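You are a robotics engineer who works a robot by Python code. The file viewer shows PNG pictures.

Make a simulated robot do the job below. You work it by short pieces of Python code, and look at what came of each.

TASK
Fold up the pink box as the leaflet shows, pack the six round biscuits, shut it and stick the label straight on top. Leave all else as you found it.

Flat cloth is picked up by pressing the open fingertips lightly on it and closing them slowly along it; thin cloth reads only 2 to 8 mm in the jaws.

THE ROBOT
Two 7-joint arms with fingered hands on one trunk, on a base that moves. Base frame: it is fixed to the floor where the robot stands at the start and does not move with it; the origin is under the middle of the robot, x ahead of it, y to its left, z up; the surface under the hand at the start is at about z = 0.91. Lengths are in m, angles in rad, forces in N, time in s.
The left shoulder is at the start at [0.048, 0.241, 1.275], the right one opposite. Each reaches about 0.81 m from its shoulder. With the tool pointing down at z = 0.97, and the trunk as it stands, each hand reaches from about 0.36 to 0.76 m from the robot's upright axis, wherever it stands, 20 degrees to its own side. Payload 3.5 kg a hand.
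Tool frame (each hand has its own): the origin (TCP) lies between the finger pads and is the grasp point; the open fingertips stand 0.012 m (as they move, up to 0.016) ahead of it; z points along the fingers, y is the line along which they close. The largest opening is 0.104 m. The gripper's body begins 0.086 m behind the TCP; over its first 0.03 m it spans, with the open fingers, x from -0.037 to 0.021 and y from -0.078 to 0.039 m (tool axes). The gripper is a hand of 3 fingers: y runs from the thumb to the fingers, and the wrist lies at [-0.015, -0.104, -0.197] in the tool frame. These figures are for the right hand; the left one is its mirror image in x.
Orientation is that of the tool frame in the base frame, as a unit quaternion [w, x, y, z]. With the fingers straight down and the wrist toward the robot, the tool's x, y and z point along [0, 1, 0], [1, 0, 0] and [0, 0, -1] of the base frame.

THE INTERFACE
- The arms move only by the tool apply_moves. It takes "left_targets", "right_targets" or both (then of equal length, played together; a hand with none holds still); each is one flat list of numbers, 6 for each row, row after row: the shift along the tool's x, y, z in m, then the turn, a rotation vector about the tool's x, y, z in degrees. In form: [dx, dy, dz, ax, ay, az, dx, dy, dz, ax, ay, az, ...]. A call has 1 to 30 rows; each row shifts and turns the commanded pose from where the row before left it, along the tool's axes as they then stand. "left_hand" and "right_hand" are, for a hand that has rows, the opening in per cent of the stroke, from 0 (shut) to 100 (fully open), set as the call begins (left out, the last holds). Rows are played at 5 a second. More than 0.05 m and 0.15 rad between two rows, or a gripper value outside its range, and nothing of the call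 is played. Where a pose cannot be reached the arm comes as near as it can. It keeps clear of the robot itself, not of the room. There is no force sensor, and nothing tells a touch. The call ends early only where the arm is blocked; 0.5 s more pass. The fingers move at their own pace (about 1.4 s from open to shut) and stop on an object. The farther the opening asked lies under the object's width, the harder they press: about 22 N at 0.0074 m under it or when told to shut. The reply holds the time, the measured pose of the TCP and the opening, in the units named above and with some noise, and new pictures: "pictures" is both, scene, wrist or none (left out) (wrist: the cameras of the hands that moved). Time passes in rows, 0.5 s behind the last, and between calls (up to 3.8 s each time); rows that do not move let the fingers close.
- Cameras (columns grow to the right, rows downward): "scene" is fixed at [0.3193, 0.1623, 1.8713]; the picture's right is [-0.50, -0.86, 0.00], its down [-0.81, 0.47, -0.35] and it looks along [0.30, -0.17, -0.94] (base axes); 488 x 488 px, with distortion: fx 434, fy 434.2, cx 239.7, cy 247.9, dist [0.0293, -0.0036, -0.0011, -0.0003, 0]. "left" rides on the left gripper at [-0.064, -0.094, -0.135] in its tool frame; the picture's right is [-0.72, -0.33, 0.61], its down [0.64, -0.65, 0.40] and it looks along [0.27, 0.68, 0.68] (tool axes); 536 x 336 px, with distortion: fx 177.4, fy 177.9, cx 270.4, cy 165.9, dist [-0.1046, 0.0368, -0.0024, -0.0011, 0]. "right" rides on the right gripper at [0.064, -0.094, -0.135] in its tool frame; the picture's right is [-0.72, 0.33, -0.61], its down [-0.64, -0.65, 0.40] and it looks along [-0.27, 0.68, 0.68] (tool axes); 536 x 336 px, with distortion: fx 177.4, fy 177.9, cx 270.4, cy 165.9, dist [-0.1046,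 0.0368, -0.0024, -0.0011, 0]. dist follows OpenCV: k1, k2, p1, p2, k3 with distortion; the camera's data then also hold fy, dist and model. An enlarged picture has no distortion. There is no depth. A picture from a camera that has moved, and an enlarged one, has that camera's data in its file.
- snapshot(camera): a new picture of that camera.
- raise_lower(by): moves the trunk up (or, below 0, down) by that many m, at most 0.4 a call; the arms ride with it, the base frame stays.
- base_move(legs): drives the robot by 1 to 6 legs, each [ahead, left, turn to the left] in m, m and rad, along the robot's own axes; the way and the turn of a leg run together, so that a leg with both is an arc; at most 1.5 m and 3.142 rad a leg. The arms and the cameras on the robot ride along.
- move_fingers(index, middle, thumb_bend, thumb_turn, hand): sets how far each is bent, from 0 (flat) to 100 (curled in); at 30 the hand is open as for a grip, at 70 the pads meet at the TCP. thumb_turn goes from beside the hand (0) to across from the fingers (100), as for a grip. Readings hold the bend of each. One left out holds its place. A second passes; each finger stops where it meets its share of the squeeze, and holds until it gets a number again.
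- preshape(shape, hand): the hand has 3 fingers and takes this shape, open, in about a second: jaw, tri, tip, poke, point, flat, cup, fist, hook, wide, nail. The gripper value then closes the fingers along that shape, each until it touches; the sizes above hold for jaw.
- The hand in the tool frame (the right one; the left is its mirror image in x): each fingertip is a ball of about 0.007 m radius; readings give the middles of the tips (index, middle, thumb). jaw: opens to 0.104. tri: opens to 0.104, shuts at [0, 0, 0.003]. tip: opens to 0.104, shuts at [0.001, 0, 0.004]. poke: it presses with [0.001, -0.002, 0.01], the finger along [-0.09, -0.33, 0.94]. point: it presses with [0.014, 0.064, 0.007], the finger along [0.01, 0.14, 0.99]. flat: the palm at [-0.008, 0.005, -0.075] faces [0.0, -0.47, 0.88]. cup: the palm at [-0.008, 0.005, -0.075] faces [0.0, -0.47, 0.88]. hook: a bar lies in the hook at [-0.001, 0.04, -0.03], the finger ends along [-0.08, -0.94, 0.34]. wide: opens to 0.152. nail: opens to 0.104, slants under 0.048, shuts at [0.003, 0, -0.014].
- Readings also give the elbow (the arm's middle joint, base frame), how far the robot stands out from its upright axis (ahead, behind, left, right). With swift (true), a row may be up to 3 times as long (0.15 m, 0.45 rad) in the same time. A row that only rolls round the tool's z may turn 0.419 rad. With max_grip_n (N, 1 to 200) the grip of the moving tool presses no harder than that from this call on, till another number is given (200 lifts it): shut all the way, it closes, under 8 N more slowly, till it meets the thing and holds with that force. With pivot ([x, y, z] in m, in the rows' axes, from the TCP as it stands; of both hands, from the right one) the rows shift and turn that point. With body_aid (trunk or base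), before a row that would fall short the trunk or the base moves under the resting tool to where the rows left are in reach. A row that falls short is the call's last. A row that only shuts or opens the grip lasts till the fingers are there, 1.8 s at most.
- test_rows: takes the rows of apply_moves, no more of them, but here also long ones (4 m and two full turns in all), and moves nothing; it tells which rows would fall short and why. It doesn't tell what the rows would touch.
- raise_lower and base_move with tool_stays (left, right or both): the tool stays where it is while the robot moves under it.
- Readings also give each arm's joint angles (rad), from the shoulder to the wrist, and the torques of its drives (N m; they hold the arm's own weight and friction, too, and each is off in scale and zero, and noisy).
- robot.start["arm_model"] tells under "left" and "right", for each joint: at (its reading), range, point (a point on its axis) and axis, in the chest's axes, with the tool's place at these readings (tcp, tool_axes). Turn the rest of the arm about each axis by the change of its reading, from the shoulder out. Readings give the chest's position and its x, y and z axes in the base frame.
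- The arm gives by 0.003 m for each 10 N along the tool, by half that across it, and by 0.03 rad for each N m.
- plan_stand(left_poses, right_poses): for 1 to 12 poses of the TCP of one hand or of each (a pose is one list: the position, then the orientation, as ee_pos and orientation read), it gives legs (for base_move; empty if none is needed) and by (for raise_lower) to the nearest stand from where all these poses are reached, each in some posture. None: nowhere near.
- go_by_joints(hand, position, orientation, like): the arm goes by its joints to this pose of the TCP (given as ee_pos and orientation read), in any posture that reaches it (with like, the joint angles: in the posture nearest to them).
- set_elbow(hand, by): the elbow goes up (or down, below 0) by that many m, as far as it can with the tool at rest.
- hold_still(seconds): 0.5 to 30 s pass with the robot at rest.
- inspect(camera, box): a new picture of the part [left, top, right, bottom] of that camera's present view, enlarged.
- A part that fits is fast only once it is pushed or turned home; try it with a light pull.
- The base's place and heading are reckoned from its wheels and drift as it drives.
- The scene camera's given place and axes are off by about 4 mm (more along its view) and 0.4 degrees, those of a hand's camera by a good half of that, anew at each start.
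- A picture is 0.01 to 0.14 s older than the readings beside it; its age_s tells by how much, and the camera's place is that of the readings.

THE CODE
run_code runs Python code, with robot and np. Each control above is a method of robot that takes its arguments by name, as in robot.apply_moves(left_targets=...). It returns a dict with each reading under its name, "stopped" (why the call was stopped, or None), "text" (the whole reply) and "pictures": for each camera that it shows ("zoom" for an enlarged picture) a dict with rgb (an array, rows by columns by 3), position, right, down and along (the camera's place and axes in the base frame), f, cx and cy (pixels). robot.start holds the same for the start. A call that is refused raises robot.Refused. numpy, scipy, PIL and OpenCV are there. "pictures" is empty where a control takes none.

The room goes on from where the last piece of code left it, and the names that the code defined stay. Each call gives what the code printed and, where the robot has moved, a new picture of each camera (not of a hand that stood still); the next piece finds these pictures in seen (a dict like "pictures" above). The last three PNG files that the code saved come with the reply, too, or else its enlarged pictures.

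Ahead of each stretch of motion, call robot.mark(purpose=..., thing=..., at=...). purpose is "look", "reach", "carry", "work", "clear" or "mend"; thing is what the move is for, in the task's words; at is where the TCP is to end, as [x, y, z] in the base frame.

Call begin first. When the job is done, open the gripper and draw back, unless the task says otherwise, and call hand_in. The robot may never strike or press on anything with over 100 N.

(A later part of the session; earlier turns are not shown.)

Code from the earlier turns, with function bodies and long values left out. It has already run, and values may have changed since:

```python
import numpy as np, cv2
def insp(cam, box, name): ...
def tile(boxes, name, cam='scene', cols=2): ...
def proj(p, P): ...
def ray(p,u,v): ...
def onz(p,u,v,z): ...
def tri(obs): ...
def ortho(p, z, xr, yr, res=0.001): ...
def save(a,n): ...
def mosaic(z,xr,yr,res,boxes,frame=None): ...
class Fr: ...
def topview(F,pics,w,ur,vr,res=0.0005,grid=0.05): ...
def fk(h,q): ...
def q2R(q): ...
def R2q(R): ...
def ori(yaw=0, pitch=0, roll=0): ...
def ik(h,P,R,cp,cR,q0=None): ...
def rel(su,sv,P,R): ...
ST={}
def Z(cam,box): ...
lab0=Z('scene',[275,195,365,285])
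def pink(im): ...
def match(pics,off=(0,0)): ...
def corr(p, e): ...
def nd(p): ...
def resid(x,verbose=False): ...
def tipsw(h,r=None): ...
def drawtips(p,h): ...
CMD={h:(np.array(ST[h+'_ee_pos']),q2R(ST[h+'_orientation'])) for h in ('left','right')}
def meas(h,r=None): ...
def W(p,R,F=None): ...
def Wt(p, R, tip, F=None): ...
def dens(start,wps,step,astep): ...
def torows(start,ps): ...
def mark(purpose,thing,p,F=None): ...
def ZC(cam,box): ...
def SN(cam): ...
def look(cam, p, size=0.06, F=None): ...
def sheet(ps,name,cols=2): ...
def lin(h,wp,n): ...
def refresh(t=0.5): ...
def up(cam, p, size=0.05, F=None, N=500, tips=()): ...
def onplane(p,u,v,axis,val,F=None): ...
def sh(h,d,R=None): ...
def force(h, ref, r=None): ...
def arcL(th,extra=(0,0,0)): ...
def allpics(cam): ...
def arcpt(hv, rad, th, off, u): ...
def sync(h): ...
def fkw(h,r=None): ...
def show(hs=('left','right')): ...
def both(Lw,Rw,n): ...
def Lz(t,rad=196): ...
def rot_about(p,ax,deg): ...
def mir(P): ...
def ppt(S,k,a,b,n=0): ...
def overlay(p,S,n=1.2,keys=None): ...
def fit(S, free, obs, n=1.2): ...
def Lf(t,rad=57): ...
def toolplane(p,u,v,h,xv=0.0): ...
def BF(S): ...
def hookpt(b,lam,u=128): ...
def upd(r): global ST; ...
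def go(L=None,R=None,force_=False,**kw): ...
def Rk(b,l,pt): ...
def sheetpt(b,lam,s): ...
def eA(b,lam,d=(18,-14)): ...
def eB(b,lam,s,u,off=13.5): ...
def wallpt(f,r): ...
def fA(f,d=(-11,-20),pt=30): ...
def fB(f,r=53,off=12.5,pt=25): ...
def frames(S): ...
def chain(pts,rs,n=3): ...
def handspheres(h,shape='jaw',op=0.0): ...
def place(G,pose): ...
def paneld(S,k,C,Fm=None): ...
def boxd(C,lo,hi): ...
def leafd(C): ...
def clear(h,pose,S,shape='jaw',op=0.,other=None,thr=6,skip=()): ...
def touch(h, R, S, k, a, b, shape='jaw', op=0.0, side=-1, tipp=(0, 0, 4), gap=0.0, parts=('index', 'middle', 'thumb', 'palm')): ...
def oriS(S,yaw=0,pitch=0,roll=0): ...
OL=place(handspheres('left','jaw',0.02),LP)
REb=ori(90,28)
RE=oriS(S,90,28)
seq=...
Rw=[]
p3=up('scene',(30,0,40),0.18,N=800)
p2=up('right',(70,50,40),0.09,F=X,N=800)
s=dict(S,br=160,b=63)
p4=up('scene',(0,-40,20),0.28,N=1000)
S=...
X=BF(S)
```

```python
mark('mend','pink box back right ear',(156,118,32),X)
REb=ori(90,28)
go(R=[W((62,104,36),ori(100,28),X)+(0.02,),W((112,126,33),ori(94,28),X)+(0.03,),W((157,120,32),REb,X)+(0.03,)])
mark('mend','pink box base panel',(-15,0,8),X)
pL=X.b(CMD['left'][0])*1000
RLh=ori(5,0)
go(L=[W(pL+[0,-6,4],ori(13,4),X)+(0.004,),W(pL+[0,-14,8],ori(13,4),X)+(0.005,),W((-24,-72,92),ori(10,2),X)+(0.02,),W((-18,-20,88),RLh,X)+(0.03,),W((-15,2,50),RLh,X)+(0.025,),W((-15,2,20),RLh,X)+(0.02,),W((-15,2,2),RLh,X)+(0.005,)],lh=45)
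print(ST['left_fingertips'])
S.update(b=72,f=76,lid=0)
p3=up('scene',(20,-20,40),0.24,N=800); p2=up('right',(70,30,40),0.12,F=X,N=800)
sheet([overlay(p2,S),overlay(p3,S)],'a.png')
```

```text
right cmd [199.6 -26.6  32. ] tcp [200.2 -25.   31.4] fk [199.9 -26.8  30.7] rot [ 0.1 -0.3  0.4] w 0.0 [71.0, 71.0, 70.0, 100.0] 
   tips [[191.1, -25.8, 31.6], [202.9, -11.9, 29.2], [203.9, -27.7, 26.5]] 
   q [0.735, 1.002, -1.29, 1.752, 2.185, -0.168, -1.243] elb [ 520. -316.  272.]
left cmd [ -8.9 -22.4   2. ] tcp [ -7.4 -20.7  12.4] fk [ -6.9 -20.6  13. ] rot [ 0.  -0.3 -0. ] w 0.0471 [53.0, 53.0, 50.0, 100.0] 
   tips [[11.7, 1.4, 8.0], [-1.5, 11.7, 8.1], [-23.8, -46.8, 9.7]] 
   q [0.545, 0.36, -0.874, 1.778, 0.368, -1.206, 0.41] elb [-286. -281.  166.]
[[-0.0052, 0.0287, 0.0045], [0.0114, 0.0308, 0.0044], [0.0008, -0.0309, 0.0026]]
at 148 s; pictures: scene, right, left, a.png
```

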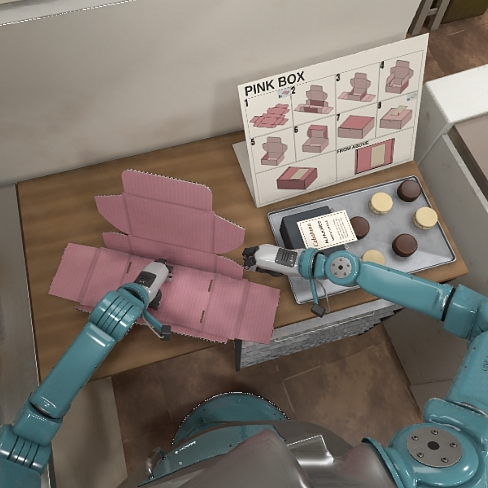

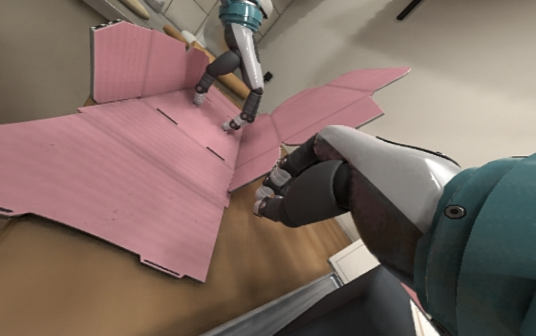

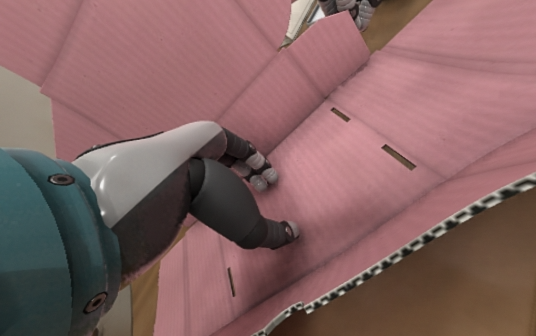

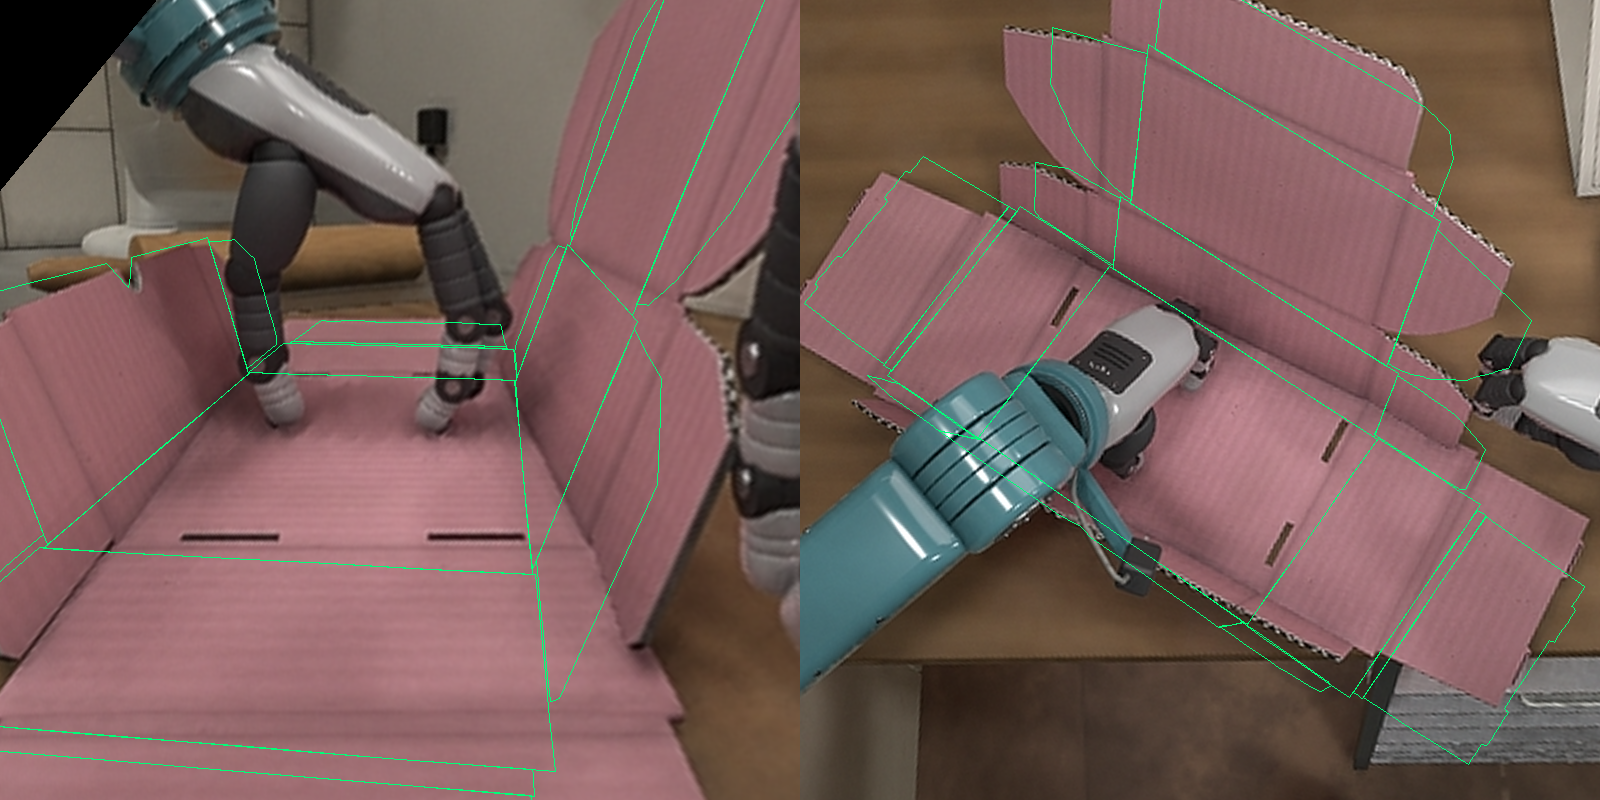

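```python
S=fit(S,['u','v','yaw','f','b','lid'],[(p3,1065-800,307,'base',-97,36.5),(p3,1335-800,440,'base',97,36.5),(p3,1279-800,544,'base',97,-36.5),(p3,883-800,173,'l3',-254,63),(p3,1589-800,521,'r3',254,63),(p3,1500-800,706,'r3',254,-63),(p3,1004-800,30,'ll',-156,247),(p3,1413-800,176,'lid',92.5,277),(p3,1001-800,166,'bl',-165,124),
(p2,230,537,'base',97,-36.5),(p2,475,537,'base',97,36.5),(p2,682,299,'b',100.5,142),(p2,8,320,'f',100.5,-142)])
X=BF(S); sheet([overlay(p2,S),overlay(p3,S)],'a.png'); print(X.b(CMD['right'][0])*1000,X.b(meas('left')[0])*1000)
```

```text
rms mm 1.03 {'u': -1.6, 'v': -21.9, 'b': 74.2, 'yaw': -28.8, 'f': 72.2, 'lid': -1.6, 'tuck': 0, 'lr': 0, 'w': 1.7}
[178.5975  92.7972  32.    ] [-5.68   -1.7023 12.4   ]
at 148 s; pictures: a.png
```

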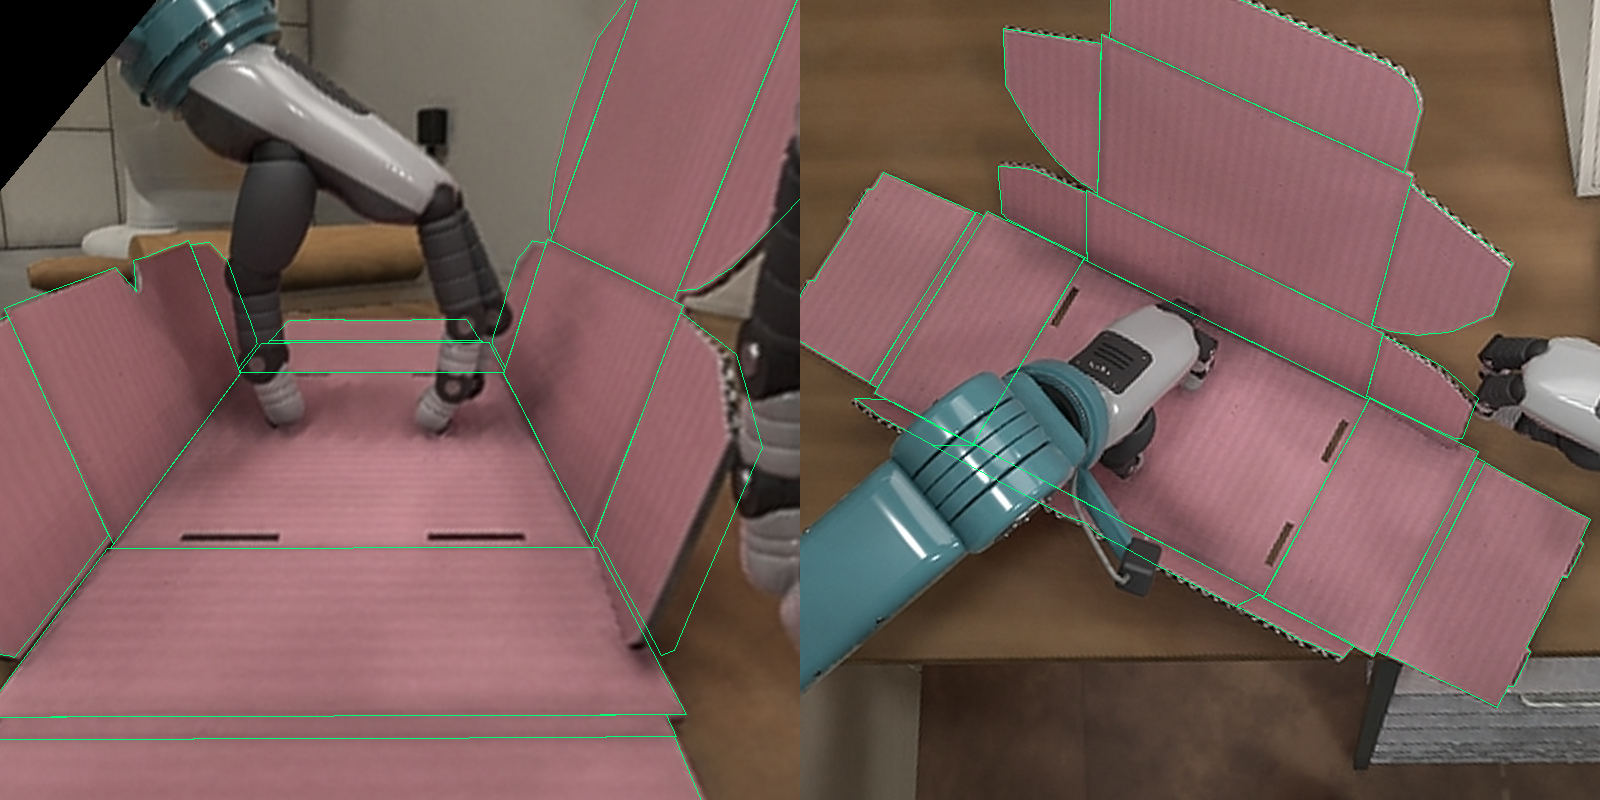

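```python
OL=place(handspheres('left','jaw',0.45),meas('left'))
mark('work','pink box back right ear',(135,35,25),X)
def earpose(h,k,a,wall,aa,hh,yaw,pitch,roll,wmin=21):
    s=dict(S); s[k]=a; s[k[0]]=wall
    pose=touch(h,oriS(S,yaw,pitch,roll),s,k,aa*(1 if k[1]=='r' else -1),hh*(1 if k[0]=='b' else -1),parts=('index','middle','thumb'))
    p=X.b(pose[0])*1000; p[2]=max(p[2],wmin); pose=(X.w(p/1000),pose[1])
    print(a,np.round(p),clear(h,pose,s,other=OL if h=='right' else OR)); return pose
Rw=[W((182,104,26),ori(92,28,10),X),W((154,104,22),ori(92,28,18),X)]
Rw+=[earpose('right','br',a,bb,aa,hh,92,28,rl) for a,bb,aa,hh,rl in [(8,76,152,89,18),(25,79,151,88,16),(45,80,150,87,10),(62,79,149,86,5),(78,77,148,85,0)]]
go(R=Rw,step=0.02)
p3=up('scene',(20,-20,40),0.24,N=800); p2=up('left',(110,50,40),0.09,F=X,N=800)
s=dict(S,br=78,b=77)
sheet([overlay(p2,s),overlay(p3,s)],'a.png')
```

```text
8 [156.  86.  22.] ['wrist-disp -6', 'index-br -0']
25 [155.  69.  25.] ['wrist-disp -1', 'index-br -0']
45 [150.  51.  27.] ['index-br -0']
62 [140.  39.  28.] ['index-br -0', 'middle-br 1']
78 [129.  31.  30.] ['index-br 2', 'middle-br -0']
right cmd [126.7 -56.7  30.3] tcp [129.9 -55.8  31.5] fk [128.3 -56.7  31.1] rot [0.  0.2 0.4] w 0.0 [71.0, 71.0, 70.0, 100.0] 
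   tips [[122.4, -58.9, 31.3], [130.3, -44.1, 29.1], [134.9, -57.9, 25.8]] 
   q [0.852, 0.895, -1.461, 1.796, 1.969, -0.143, -1.045] elb [ 498. -285.  270.]
at 150 s; pictures: scene, right, a.png
```

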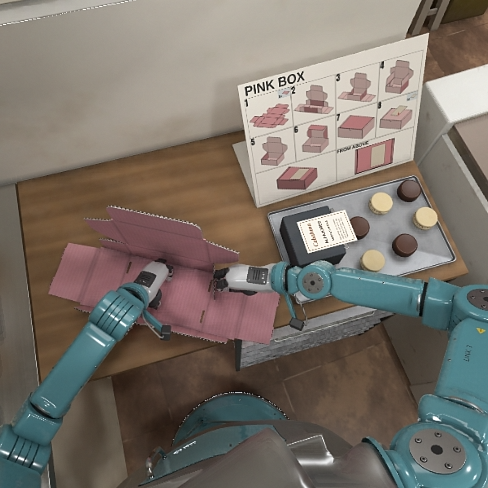

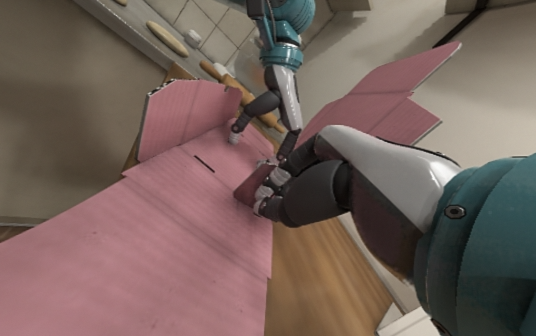

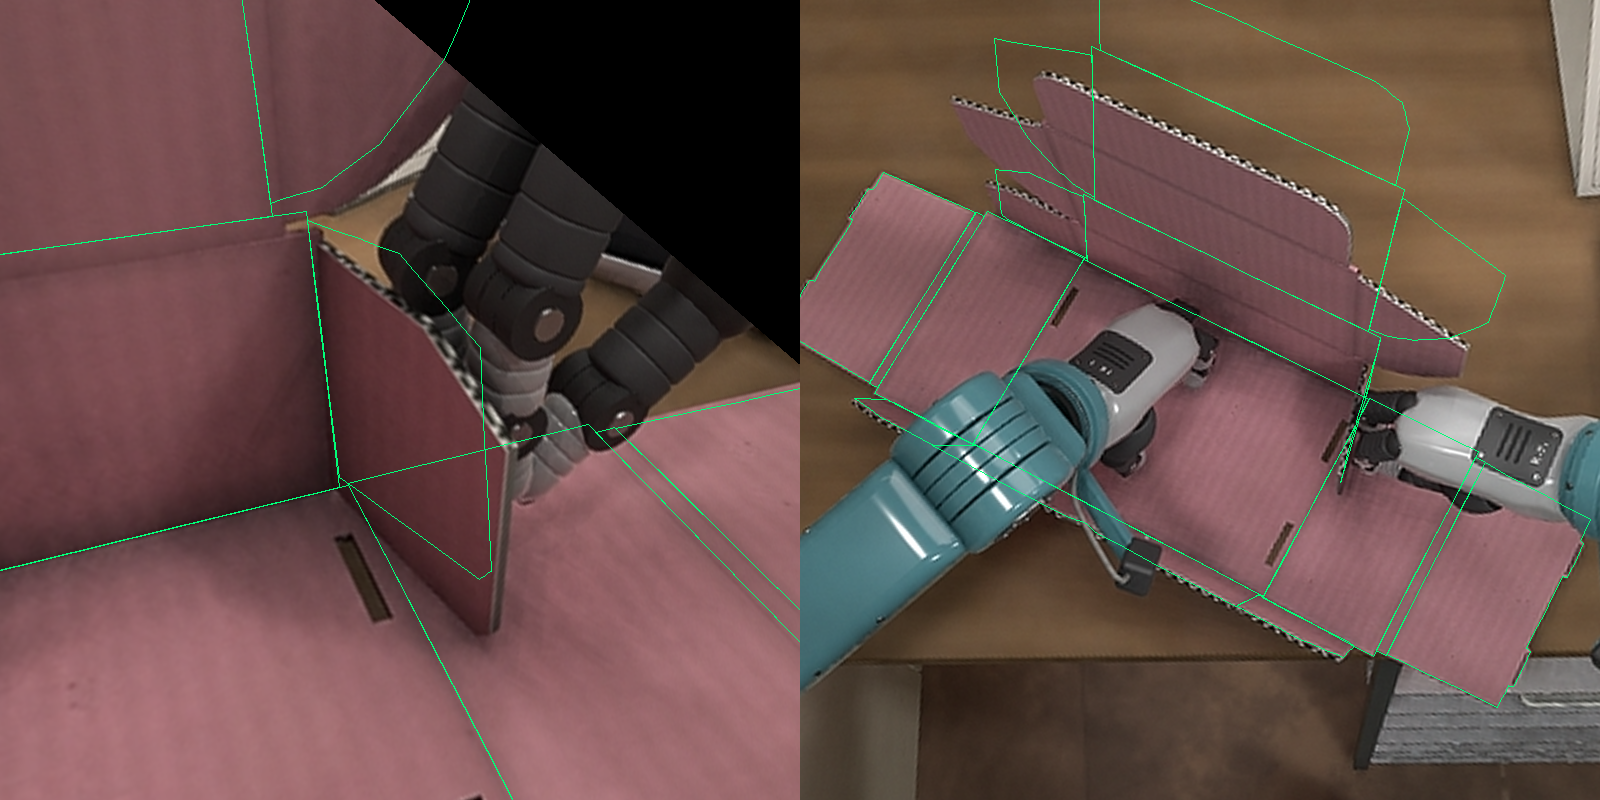

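```python
def cmpT(name='c.png'):
    now=Z('scene',[275,195,365,285]); sheet([lab0,now,np.stack([lab0['rgb'][...,1],now['rgb'][...,1],now['rgb'][...,1]],-1)],name,cols=3)
cmpT()
mark('work','pink box back right ear',(62,45,25),X)
Rw=[earpose('right','br',a,bb,aa,hh,92,28,rl) for a,bb,aa,hh,rl in [(100,88,148,92,0),(120,84,148,91,-3),(140,79,148,90,-8),(158,73,148,89,-12)]]
go(R=Rw,step=0.02)
p3=up('scene',(20,-20,40),0.24,N=800); p2=up('left',(70,50,40),0.09,F=X,N=800)
s=dict(S,br=158,b=73)
sheet([overlay(p2,s),overlay(p3,s)],'a.png')
```

```text
100 [114.  20.  30.] ['middle-br -0']
120 [97. 20. 32.] ['middle-br -0']
140 [79. 28. 34.] ['middle-br -0']
158 [66. 40. 35.] ['middle-br -0']
right cmd [ 75.3 -18.2  34.5] tcp [ 76.2 -19.8  34.6] fk [ 76.9 -19.6  34.3] rot [-0.3 -0.1  0.4] w 0.0 [71.0, 71.0, 70.0, 100.0] 
   tips [[68.5, -22.0, 33.3], [77.9, -7.9, 34.2], [81.5, -21.4, 29.1]] 
   q [1.374, 0.621, -2.15, 1.794, 2.334, 0.433, -1.168] elb [ 439. -189.  334.]
at 152 s; pictures: scene, right, c.png, a.png
```

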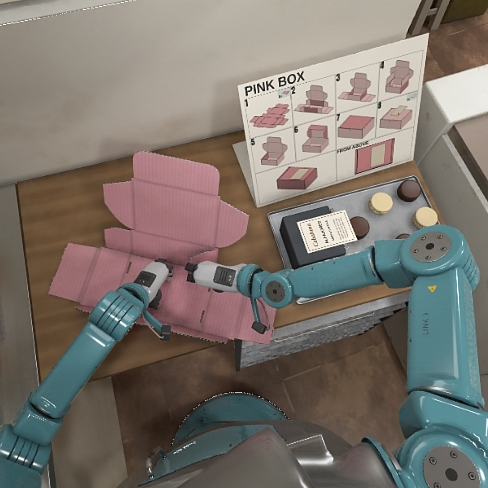

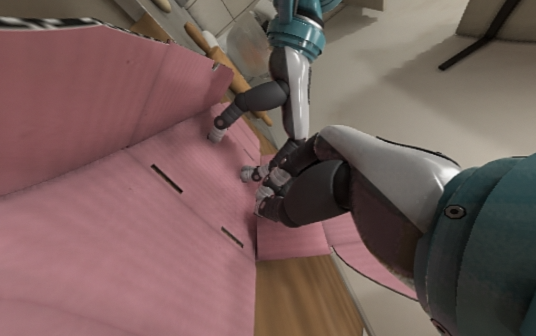

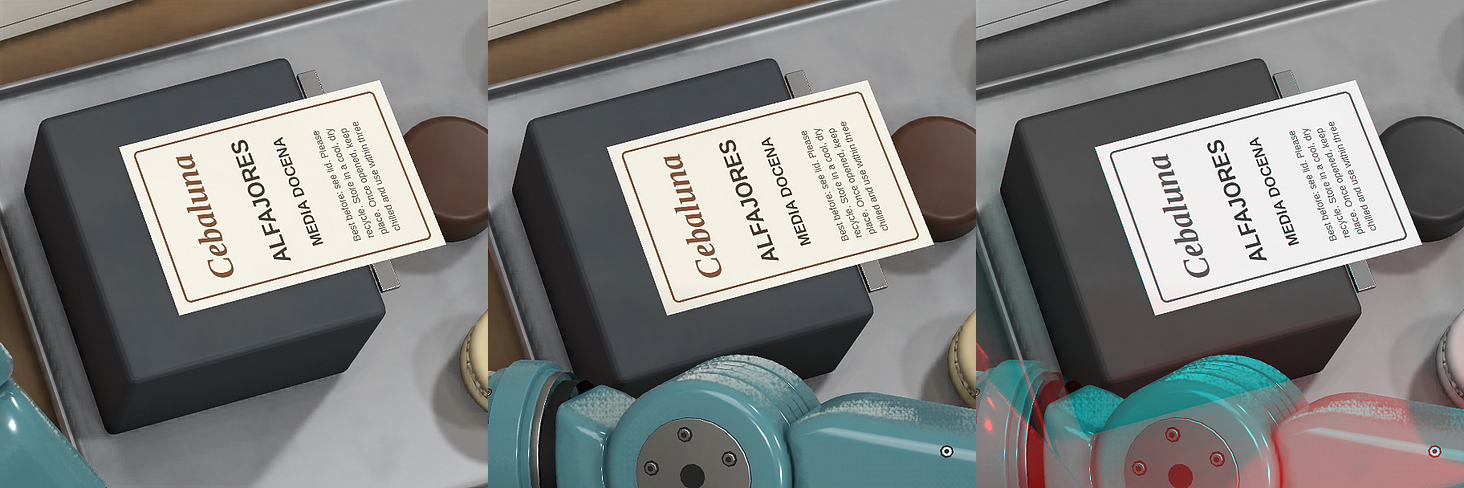

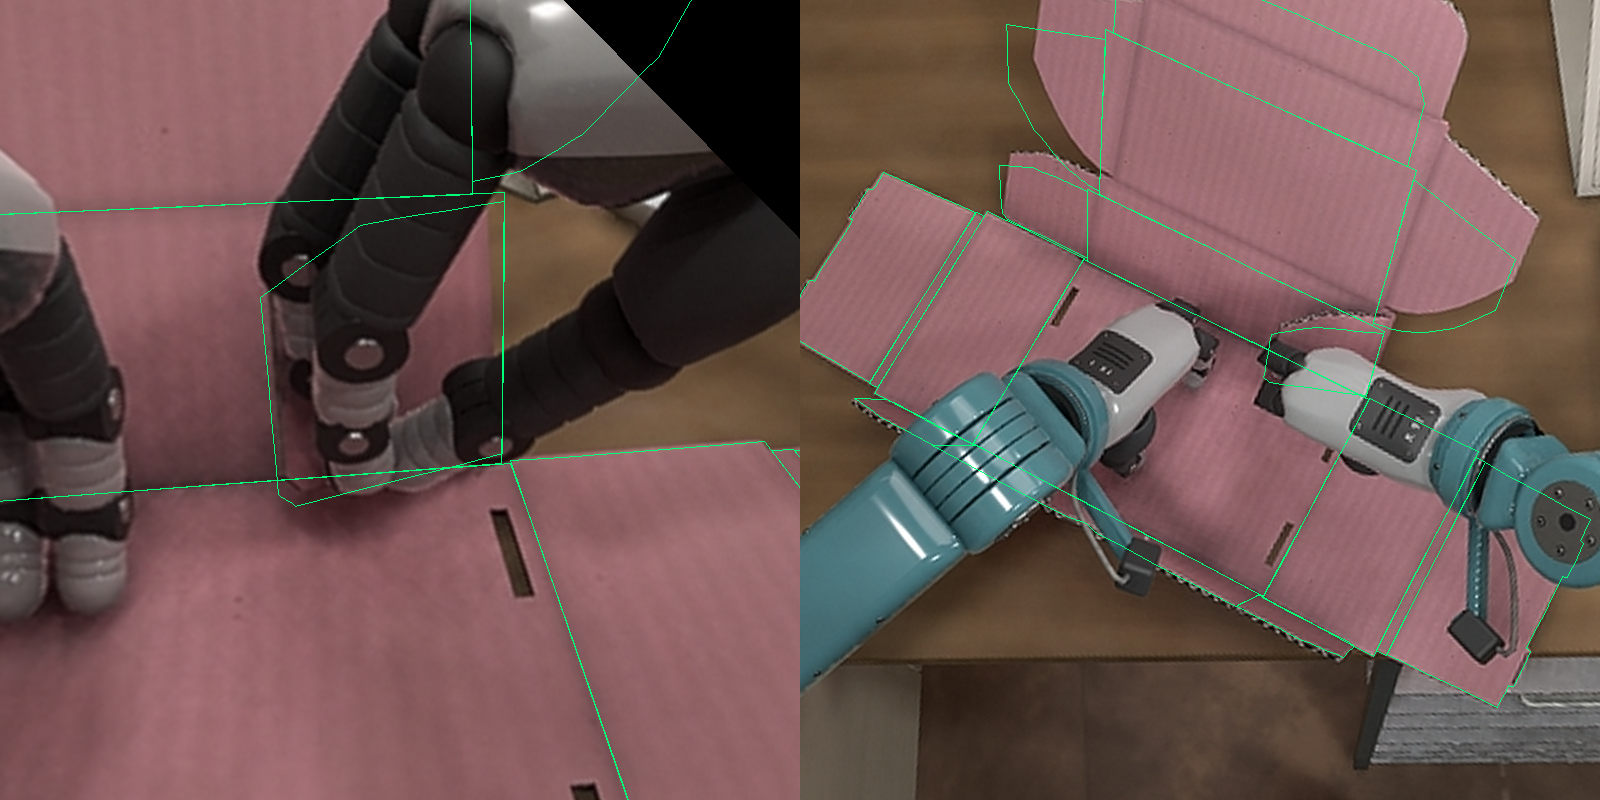

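```python
mark('clear','pink box back right ear',(150,25,28),X)
Rw=[W((80,26,31),ori(92,28,-8),X),W((98,18,27),ori(92,28,-3),X),W((116,18,24),ori(92,28,0),X),W((135,22,23),ori(92,28,0),X),W((155,20,26),ori(92,28,0),X)]
go(R=Rw,step=0.025)
p3=up('scene',(20,-20,40),0.24,N=800); p2=up('left',(100,50,40),0.09,F=X,N=800)
S.update(br=79,b=72)
sheet([overlay(p2,S),overlay(p3,S)],'a.png')
```

```text
right cmd [143.9 -79.   26. ] tcp [146.  -79.9  26.1] fk [145.8 -81.   25.6] rot [ 0.1 -0.2  0.4] w 0.0 [71.0, 71.0, 70.0, 100.0] 
   tips [[138.5, -83.0, 25.8], [146.3, -68.1, 23.7], [151.0, -81.9, 20.4]] 
   q [0.698, 0.963, -1.326, 1.866, 1.897, -0.175, -1.051] elb [ 515. -315.  261.]
at 153 s; pictures: scene, right, a.png
```

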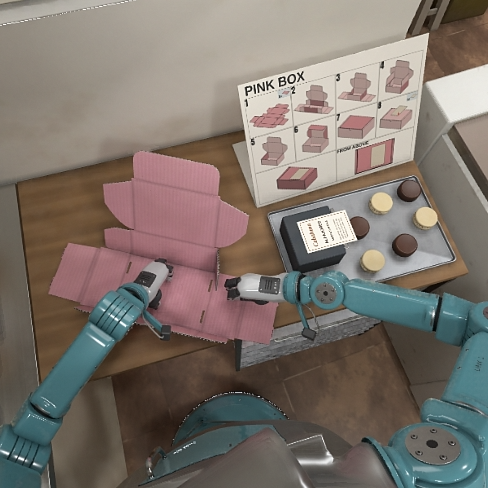

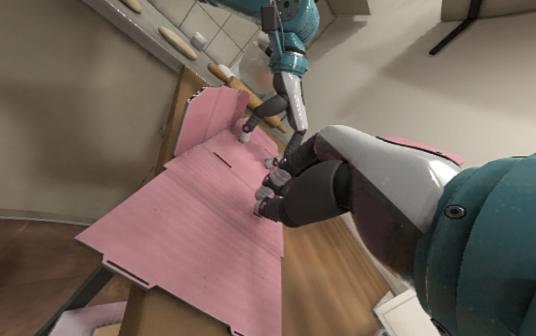

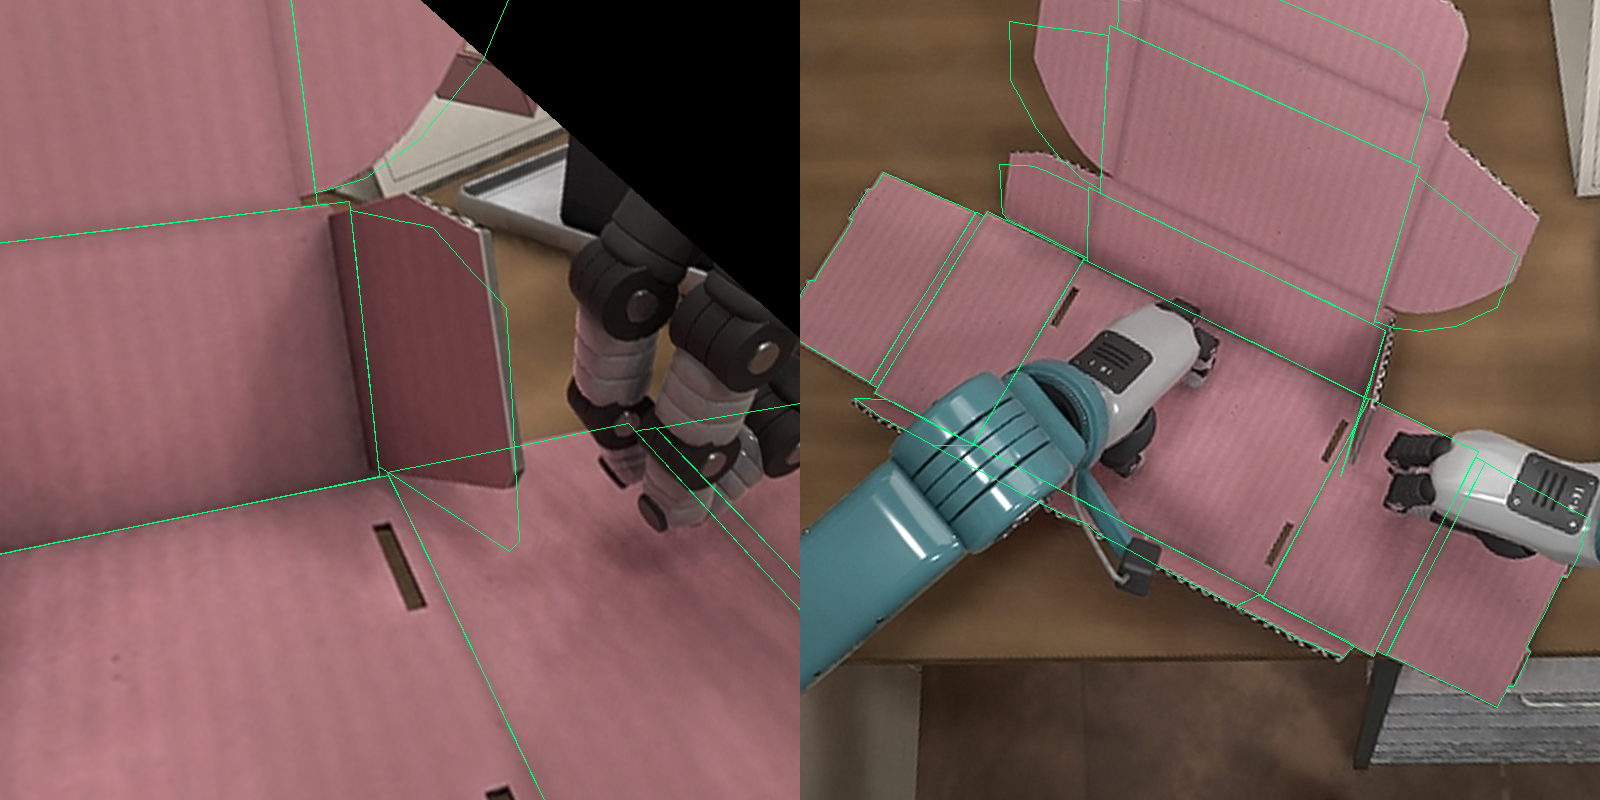

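```python
S.update(b=60,br=77)
Rw0=[W((184,-20,28),ori(92,28,-4),X),W((186,-98,25),ori(90,26,-12),X),W((176,-108,23),ori(88,26,-16),X),W((154,-106,22),ori(88,26,-18),X)]
for w_ in dens(CMD['right'],Rw0,0.02,0.2): 
    c=clear('right',w_,S,other=OL)
    if c: print(np.round(X.b(w_[0])*1000),c)
Rw=[earpose('right','fr',a,bb,aa,hh,yw,pt,rl) for a,bb,aa,hh,yw,pt,rl in [(5,76,152,89,88,26,-18),(25,80,151,88,88,26,-16),(45,84,150,88,88,27,-10),(62,86,149,89,88,28,-5),(80,88,148,91,88,28,0),(100,88,148,92,88,28,2),(120,84,148,91,88,28,6),(140,78,148,89,88,28,12),(158,72,148,87,88,28,18)]]
go(R=Rw0+Rw,test=True)
```

```text
[186. -98.  25.] ['middle-fr 4']
[ 176. -108.   23.] ['middle-fr 5']
[ 165. -107.   23.] ['middle-fr 4']
[ 154. -106.   22.] ['middle-fr 3']
5 [155. -93.  21.] ['middle-fr -1']
25 [158. -74.  24.] ['middle-fr -0']
45 [154. -54.  26.] ['middle-fr -0']
62 [145. -39.  27.] ['middle-fr -0']
80 [130. -27.  29.] ['middle-fr -0']
100 [110. -21.  30.] ['index-fr 0', 'middle-fr -0']
120 [ 93. -22.  32.] ['index-fr -0']
140 [ 76. -31.  33.] ['index-fr -0']
158 [ 64. -44.  32.] ['index-fr -0', 'thumb-fr 6']
15 rows: every row is in reach
right fingertips at the last pose, as now bent (base frame): [[0.541, 0.167, 0.945], [0.553, 0.157, 0.939], [0.538, 0.156, 0.938]]
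at 153 s; pictures: scene
```

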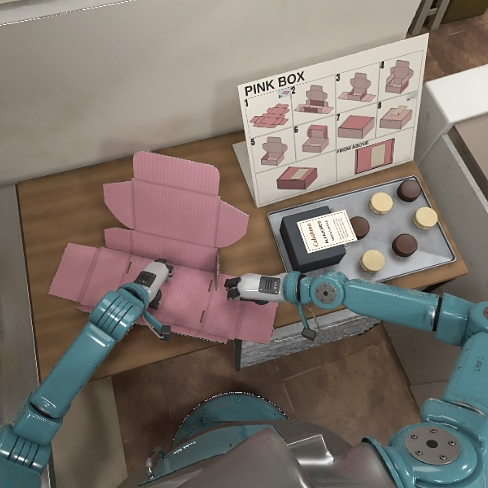

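```python
Rw0=[W((186,-20,28),ori(92,28,-4),X),W((190,-98,25),ori(90,26,-12),X),W((178,-111,23),ori(88,26,-16),X),W((154,-108,22),ori(88,26,-18),X)]
mark('reach','pink box front right ear',(154,-108,22),X)
go(R=Rw0,step=0.035)
mark('work','pink box front right ear',(64,-44,32),X)
go(R=Rw,step=0.022)
p3=up('scene',(20,-40,40),0.2,N=800); p2=up('left',(80,-50,40),0.09,F=X,N=800)
s=dict(S,fr=150,f=62)
sheet([overlay(p2,s),overlay(p3,s)],'a.png')
```

```text
right cmd [  81.3 -190.7   22. ] tcp [  82.2 -190.9   22.9] fk [  81.8 -191.    22.9] rot [-0.2 -0.1  0.2] w 0.0 [71.0, 71.0, 70.0, 100.0] 
   tips [[74.4, -192.1, 20.9], [85.2, -179.3, 23.5], [87.6, -192.8, 17.6]] 
   q [0.969, 0.724, -2.131, 2.276, 2.412, 1.04, -1.791] elb [ 465. -256.  254.]
right cmd [ 33.3 -91.   31.7] tcp [ 34.4 -93.4  29.5] fk [ 33.9 -93.1  31. ] rot [-0.2 -0.2  0.4] w 0.0 [71.0, 71.0, 70.0, 100.0] 
   tips [[27.2, -96.9, 31.0], [33.4, -82.6, 24.3], [38.8, -96.5, 23.8]] 
   q [0.991, 0.679, -1.663, 1.716, 2.372, -0.134, -1.141] elb [ 448. -236.  264.]
at 158 s; pictures: scene, right, a.png
```

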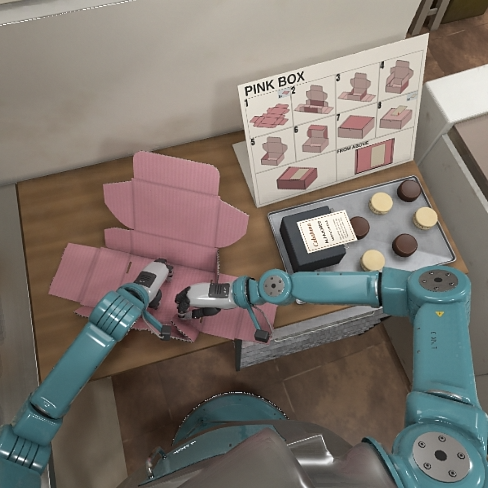

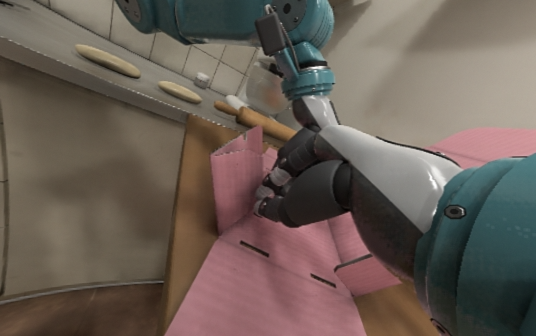

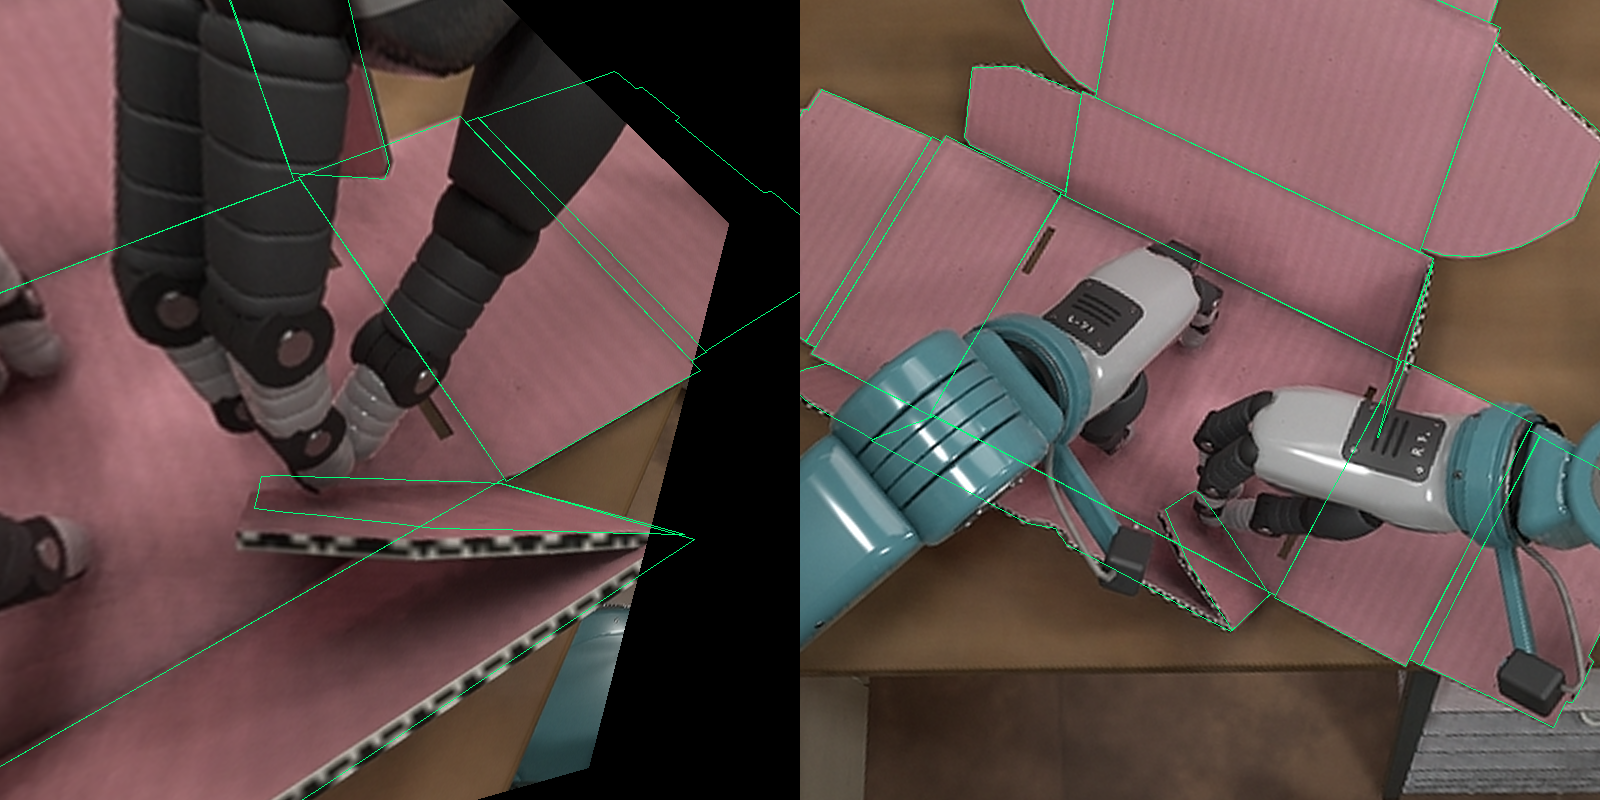

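```python
mark('clear','pink box front right ear',(150,-25,30),X)
go(R=[W((78,-29,31),ori(88,28,12),X),W((96,-20,29),ori(88,28,6),X),W((116,-19,27),ori(89,28,0),X),W((138,-22,27),ori(90,28,0),X),W((160,-15,34),ori(90,28,0),X)],step=0.025)
S.update(fr=79,f=62)
p3=up('scene',(20,-20,40),0.24,N=800); p2=up('left',(100,-20,40),0.1,F=X,N=800)
sheet([overlay(p2,S),overlay(p3,S)],'a.png')
RE=oriS(S,90,28)
Pb=[touch('right',RE,dict(S,b=bb,lid=ll,lr=lr),'lr',147,222,parts=('index','middle','thumb')) for bb,ll,lr in [(60,0,0),(68,5,5),(78,9,9),(88,11,11)]]
for p in Pb: print(np.round(X.b(p[0])*1000))
Pf=[touch('right',oriS(S,88,26,-10),dict(S,f=ff),'f',85,-120,parts=('index','middle','thumb')) for ff in (62,76,90)]
for p in Pf: print(np.round(X.b(p[0])*1000),clear('right',p,S,other=OL,skip=('f',)))
```

```text
right cmd [ 131.4 -112.1   34. ] tcp [ 131.9 -114.    35.1] fk [ 131.1 -113.6   35.6] rot [-0.  -0.1  0.2] w 0.0 [71.0, 71.0, 70.0, 100.0] 
   tips [[124.3, -116.8, 34.9], [132.7, -102.2, 32.7], [136.8, -116.2, 29.4]] 
   q [1.093, 0.988, -1.892, 2.028, 2.155, 0.182, -1.171] elb [ 519. -285.  311.]
[149. 178. 119.]
[151. 142. 143.]
[151. 100. 156.]
[151.  65. 158.]
[  87. -122.   35.] []
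[  87. -107.   49.] ['thumb-fr 2']
[ 87. -91.  56.] ['thumb-fr -8']
at 160 s; pictures: scene, right, a.png
```

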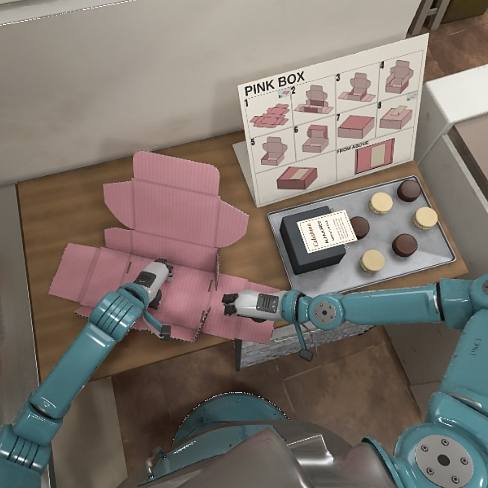

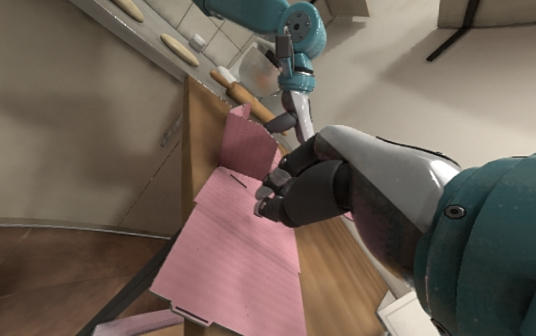

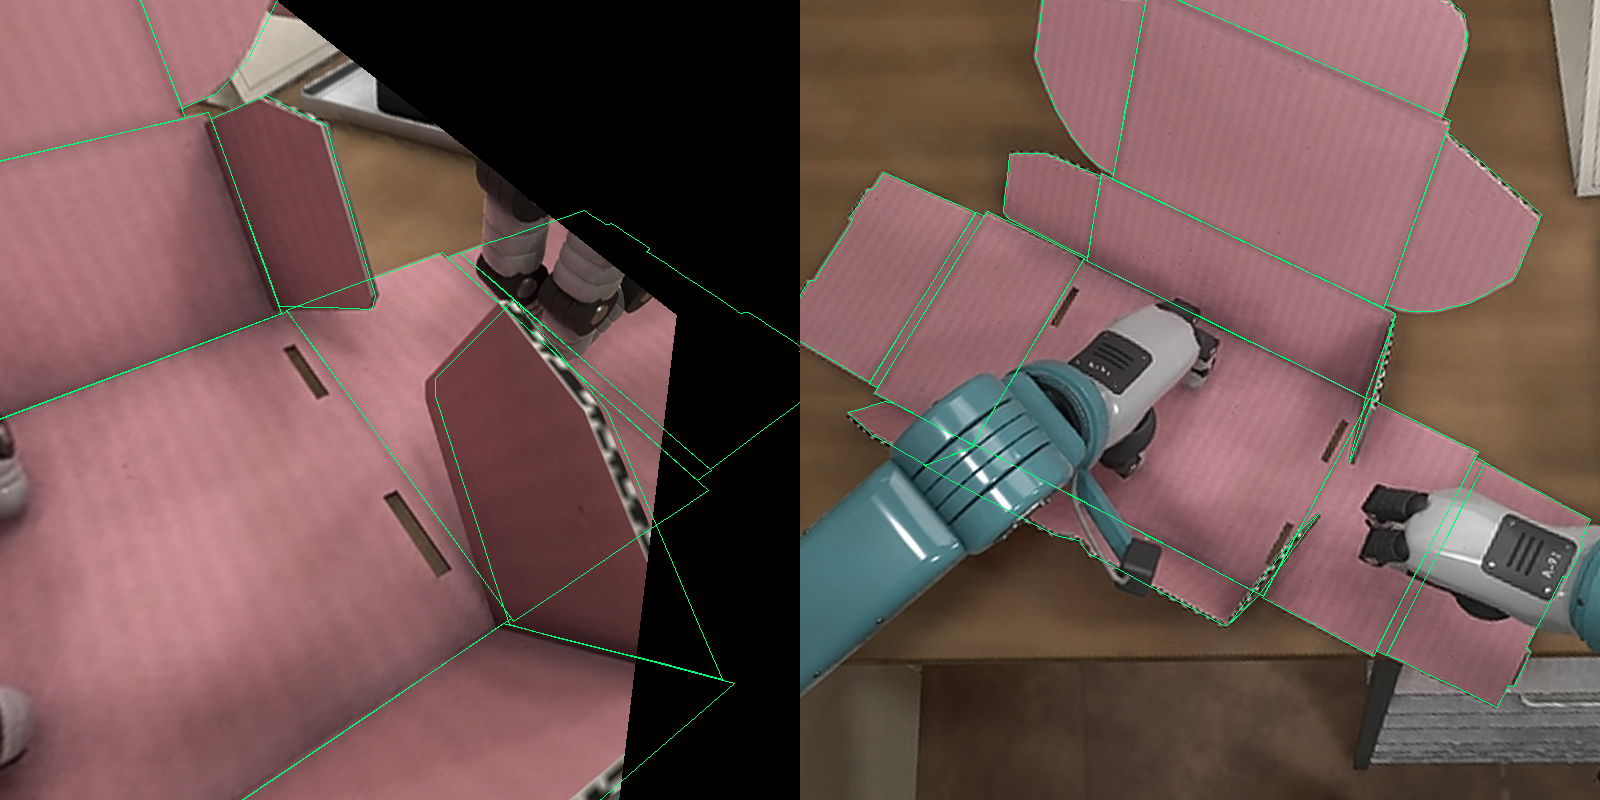

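```python
def chk(h,wps,S,shape='jaw',op=0.,other=None,skip=(),thr=5):
    bad=False
    for w_ in dens(CMD[h],wps,0.015,0.15):
        c=clear(h,w_,S,shape,op,other=other,skip=skip,thr=thr)
        if c: print(np.round(X.b(w_[0])*1000),c); bad=True
    return bad
REb=ori(90,28)
Rw0=[W((180,60,90),REb,X),W((188,150,116),REb,X),W((180,185,114),REb,X),W((150,186,114),REb,X)]
bad=chk('right',Rw0,S,other=OL)
Rw1=Pb[:3]+[W((151,74,158),REb,X),W((158,105,156),REb,X),W((178,128,152),REb,X),W((192,110,150),REb,X)]
bad|=chk('right',Rw0+Rw1,S,other=OL,skip=('lr','lid'))
S1=dict(S,b=74)
RFf=ori(88,26,-10)
Rw2=[W((190,20,110),REb,X),W((165,-90,55),ori(88,26,-5),X),W((125,-132,38),RFf,X),W((88,-130,35),RFf,X)]
go(R=Rw0+Rw1+Rw2+Pf,test=True)
print('--'); c0=CMD['right']; CMD['right']=Rw1[-1]; bad|=chk('right',Rw2,S1,other=OL); CMD['right']=c0; print(bad)
```

```text
[150. 186. 114.] ['index-lr 4']
30 rows: every row is in reach
right fingertips at the last pose, as now bent (base frame): [[0.493, 0.183, 0.967], [0.503, 0.169, 0.968], [0.489, 0.171, 0.962]]
--
True
at 160 s; pictures: scene
```

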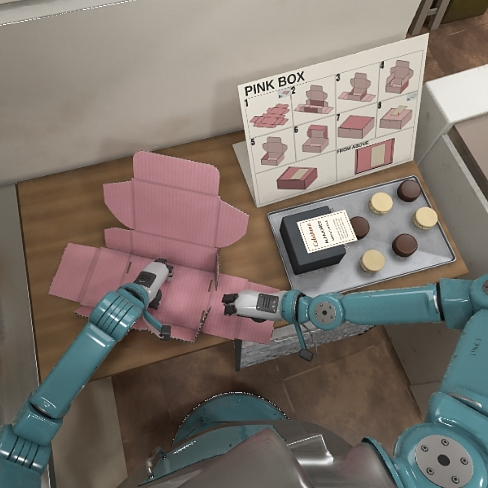

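```python
mark('work','pink box back wall',(151,74,158),X)
go(R=Rw0+[p+(0.03,) for p in Rw1],step=0.045,quiet=True)
mark('work','pink box front wall',(87,-91,56),X)
go(R=Rw2+[p+(0.018,) for p in Pf]+[W((92,-112,52),RFf,X)+(0.02,),W((130,-128,55),ori(88,26,-5),X)],step=0.045)
S.update(b=74,f=74)
p3=up('scene',(20,-20,40),0.24,N=800); p2=up('left',(100,-20,40),0.1,F=X,N=800)
sheet([overlay(p2,S),overlay(p3,S)],'a.png')
```

```text
right cmd [  50.7 -196.7   55. ] tcp [  51.9 -197.7   56. ] fk [  53.  -198.    54.2] rot [ 0.1 -0.   0. ] w 0.0 [71.0, 71.0, 70.0, 100.0] 
   tips [[44.7, -198.8, 55.4], [53.8, -186.0, 54.3], [57.0, -200.0, 50.5]] 
   q [1.237, 0.656, -2.25, 2.339, 2.566, 0.923, -1.564] elb [ 448. -212.  301.]
at 168 s; pictures: scene, right, a.png
```

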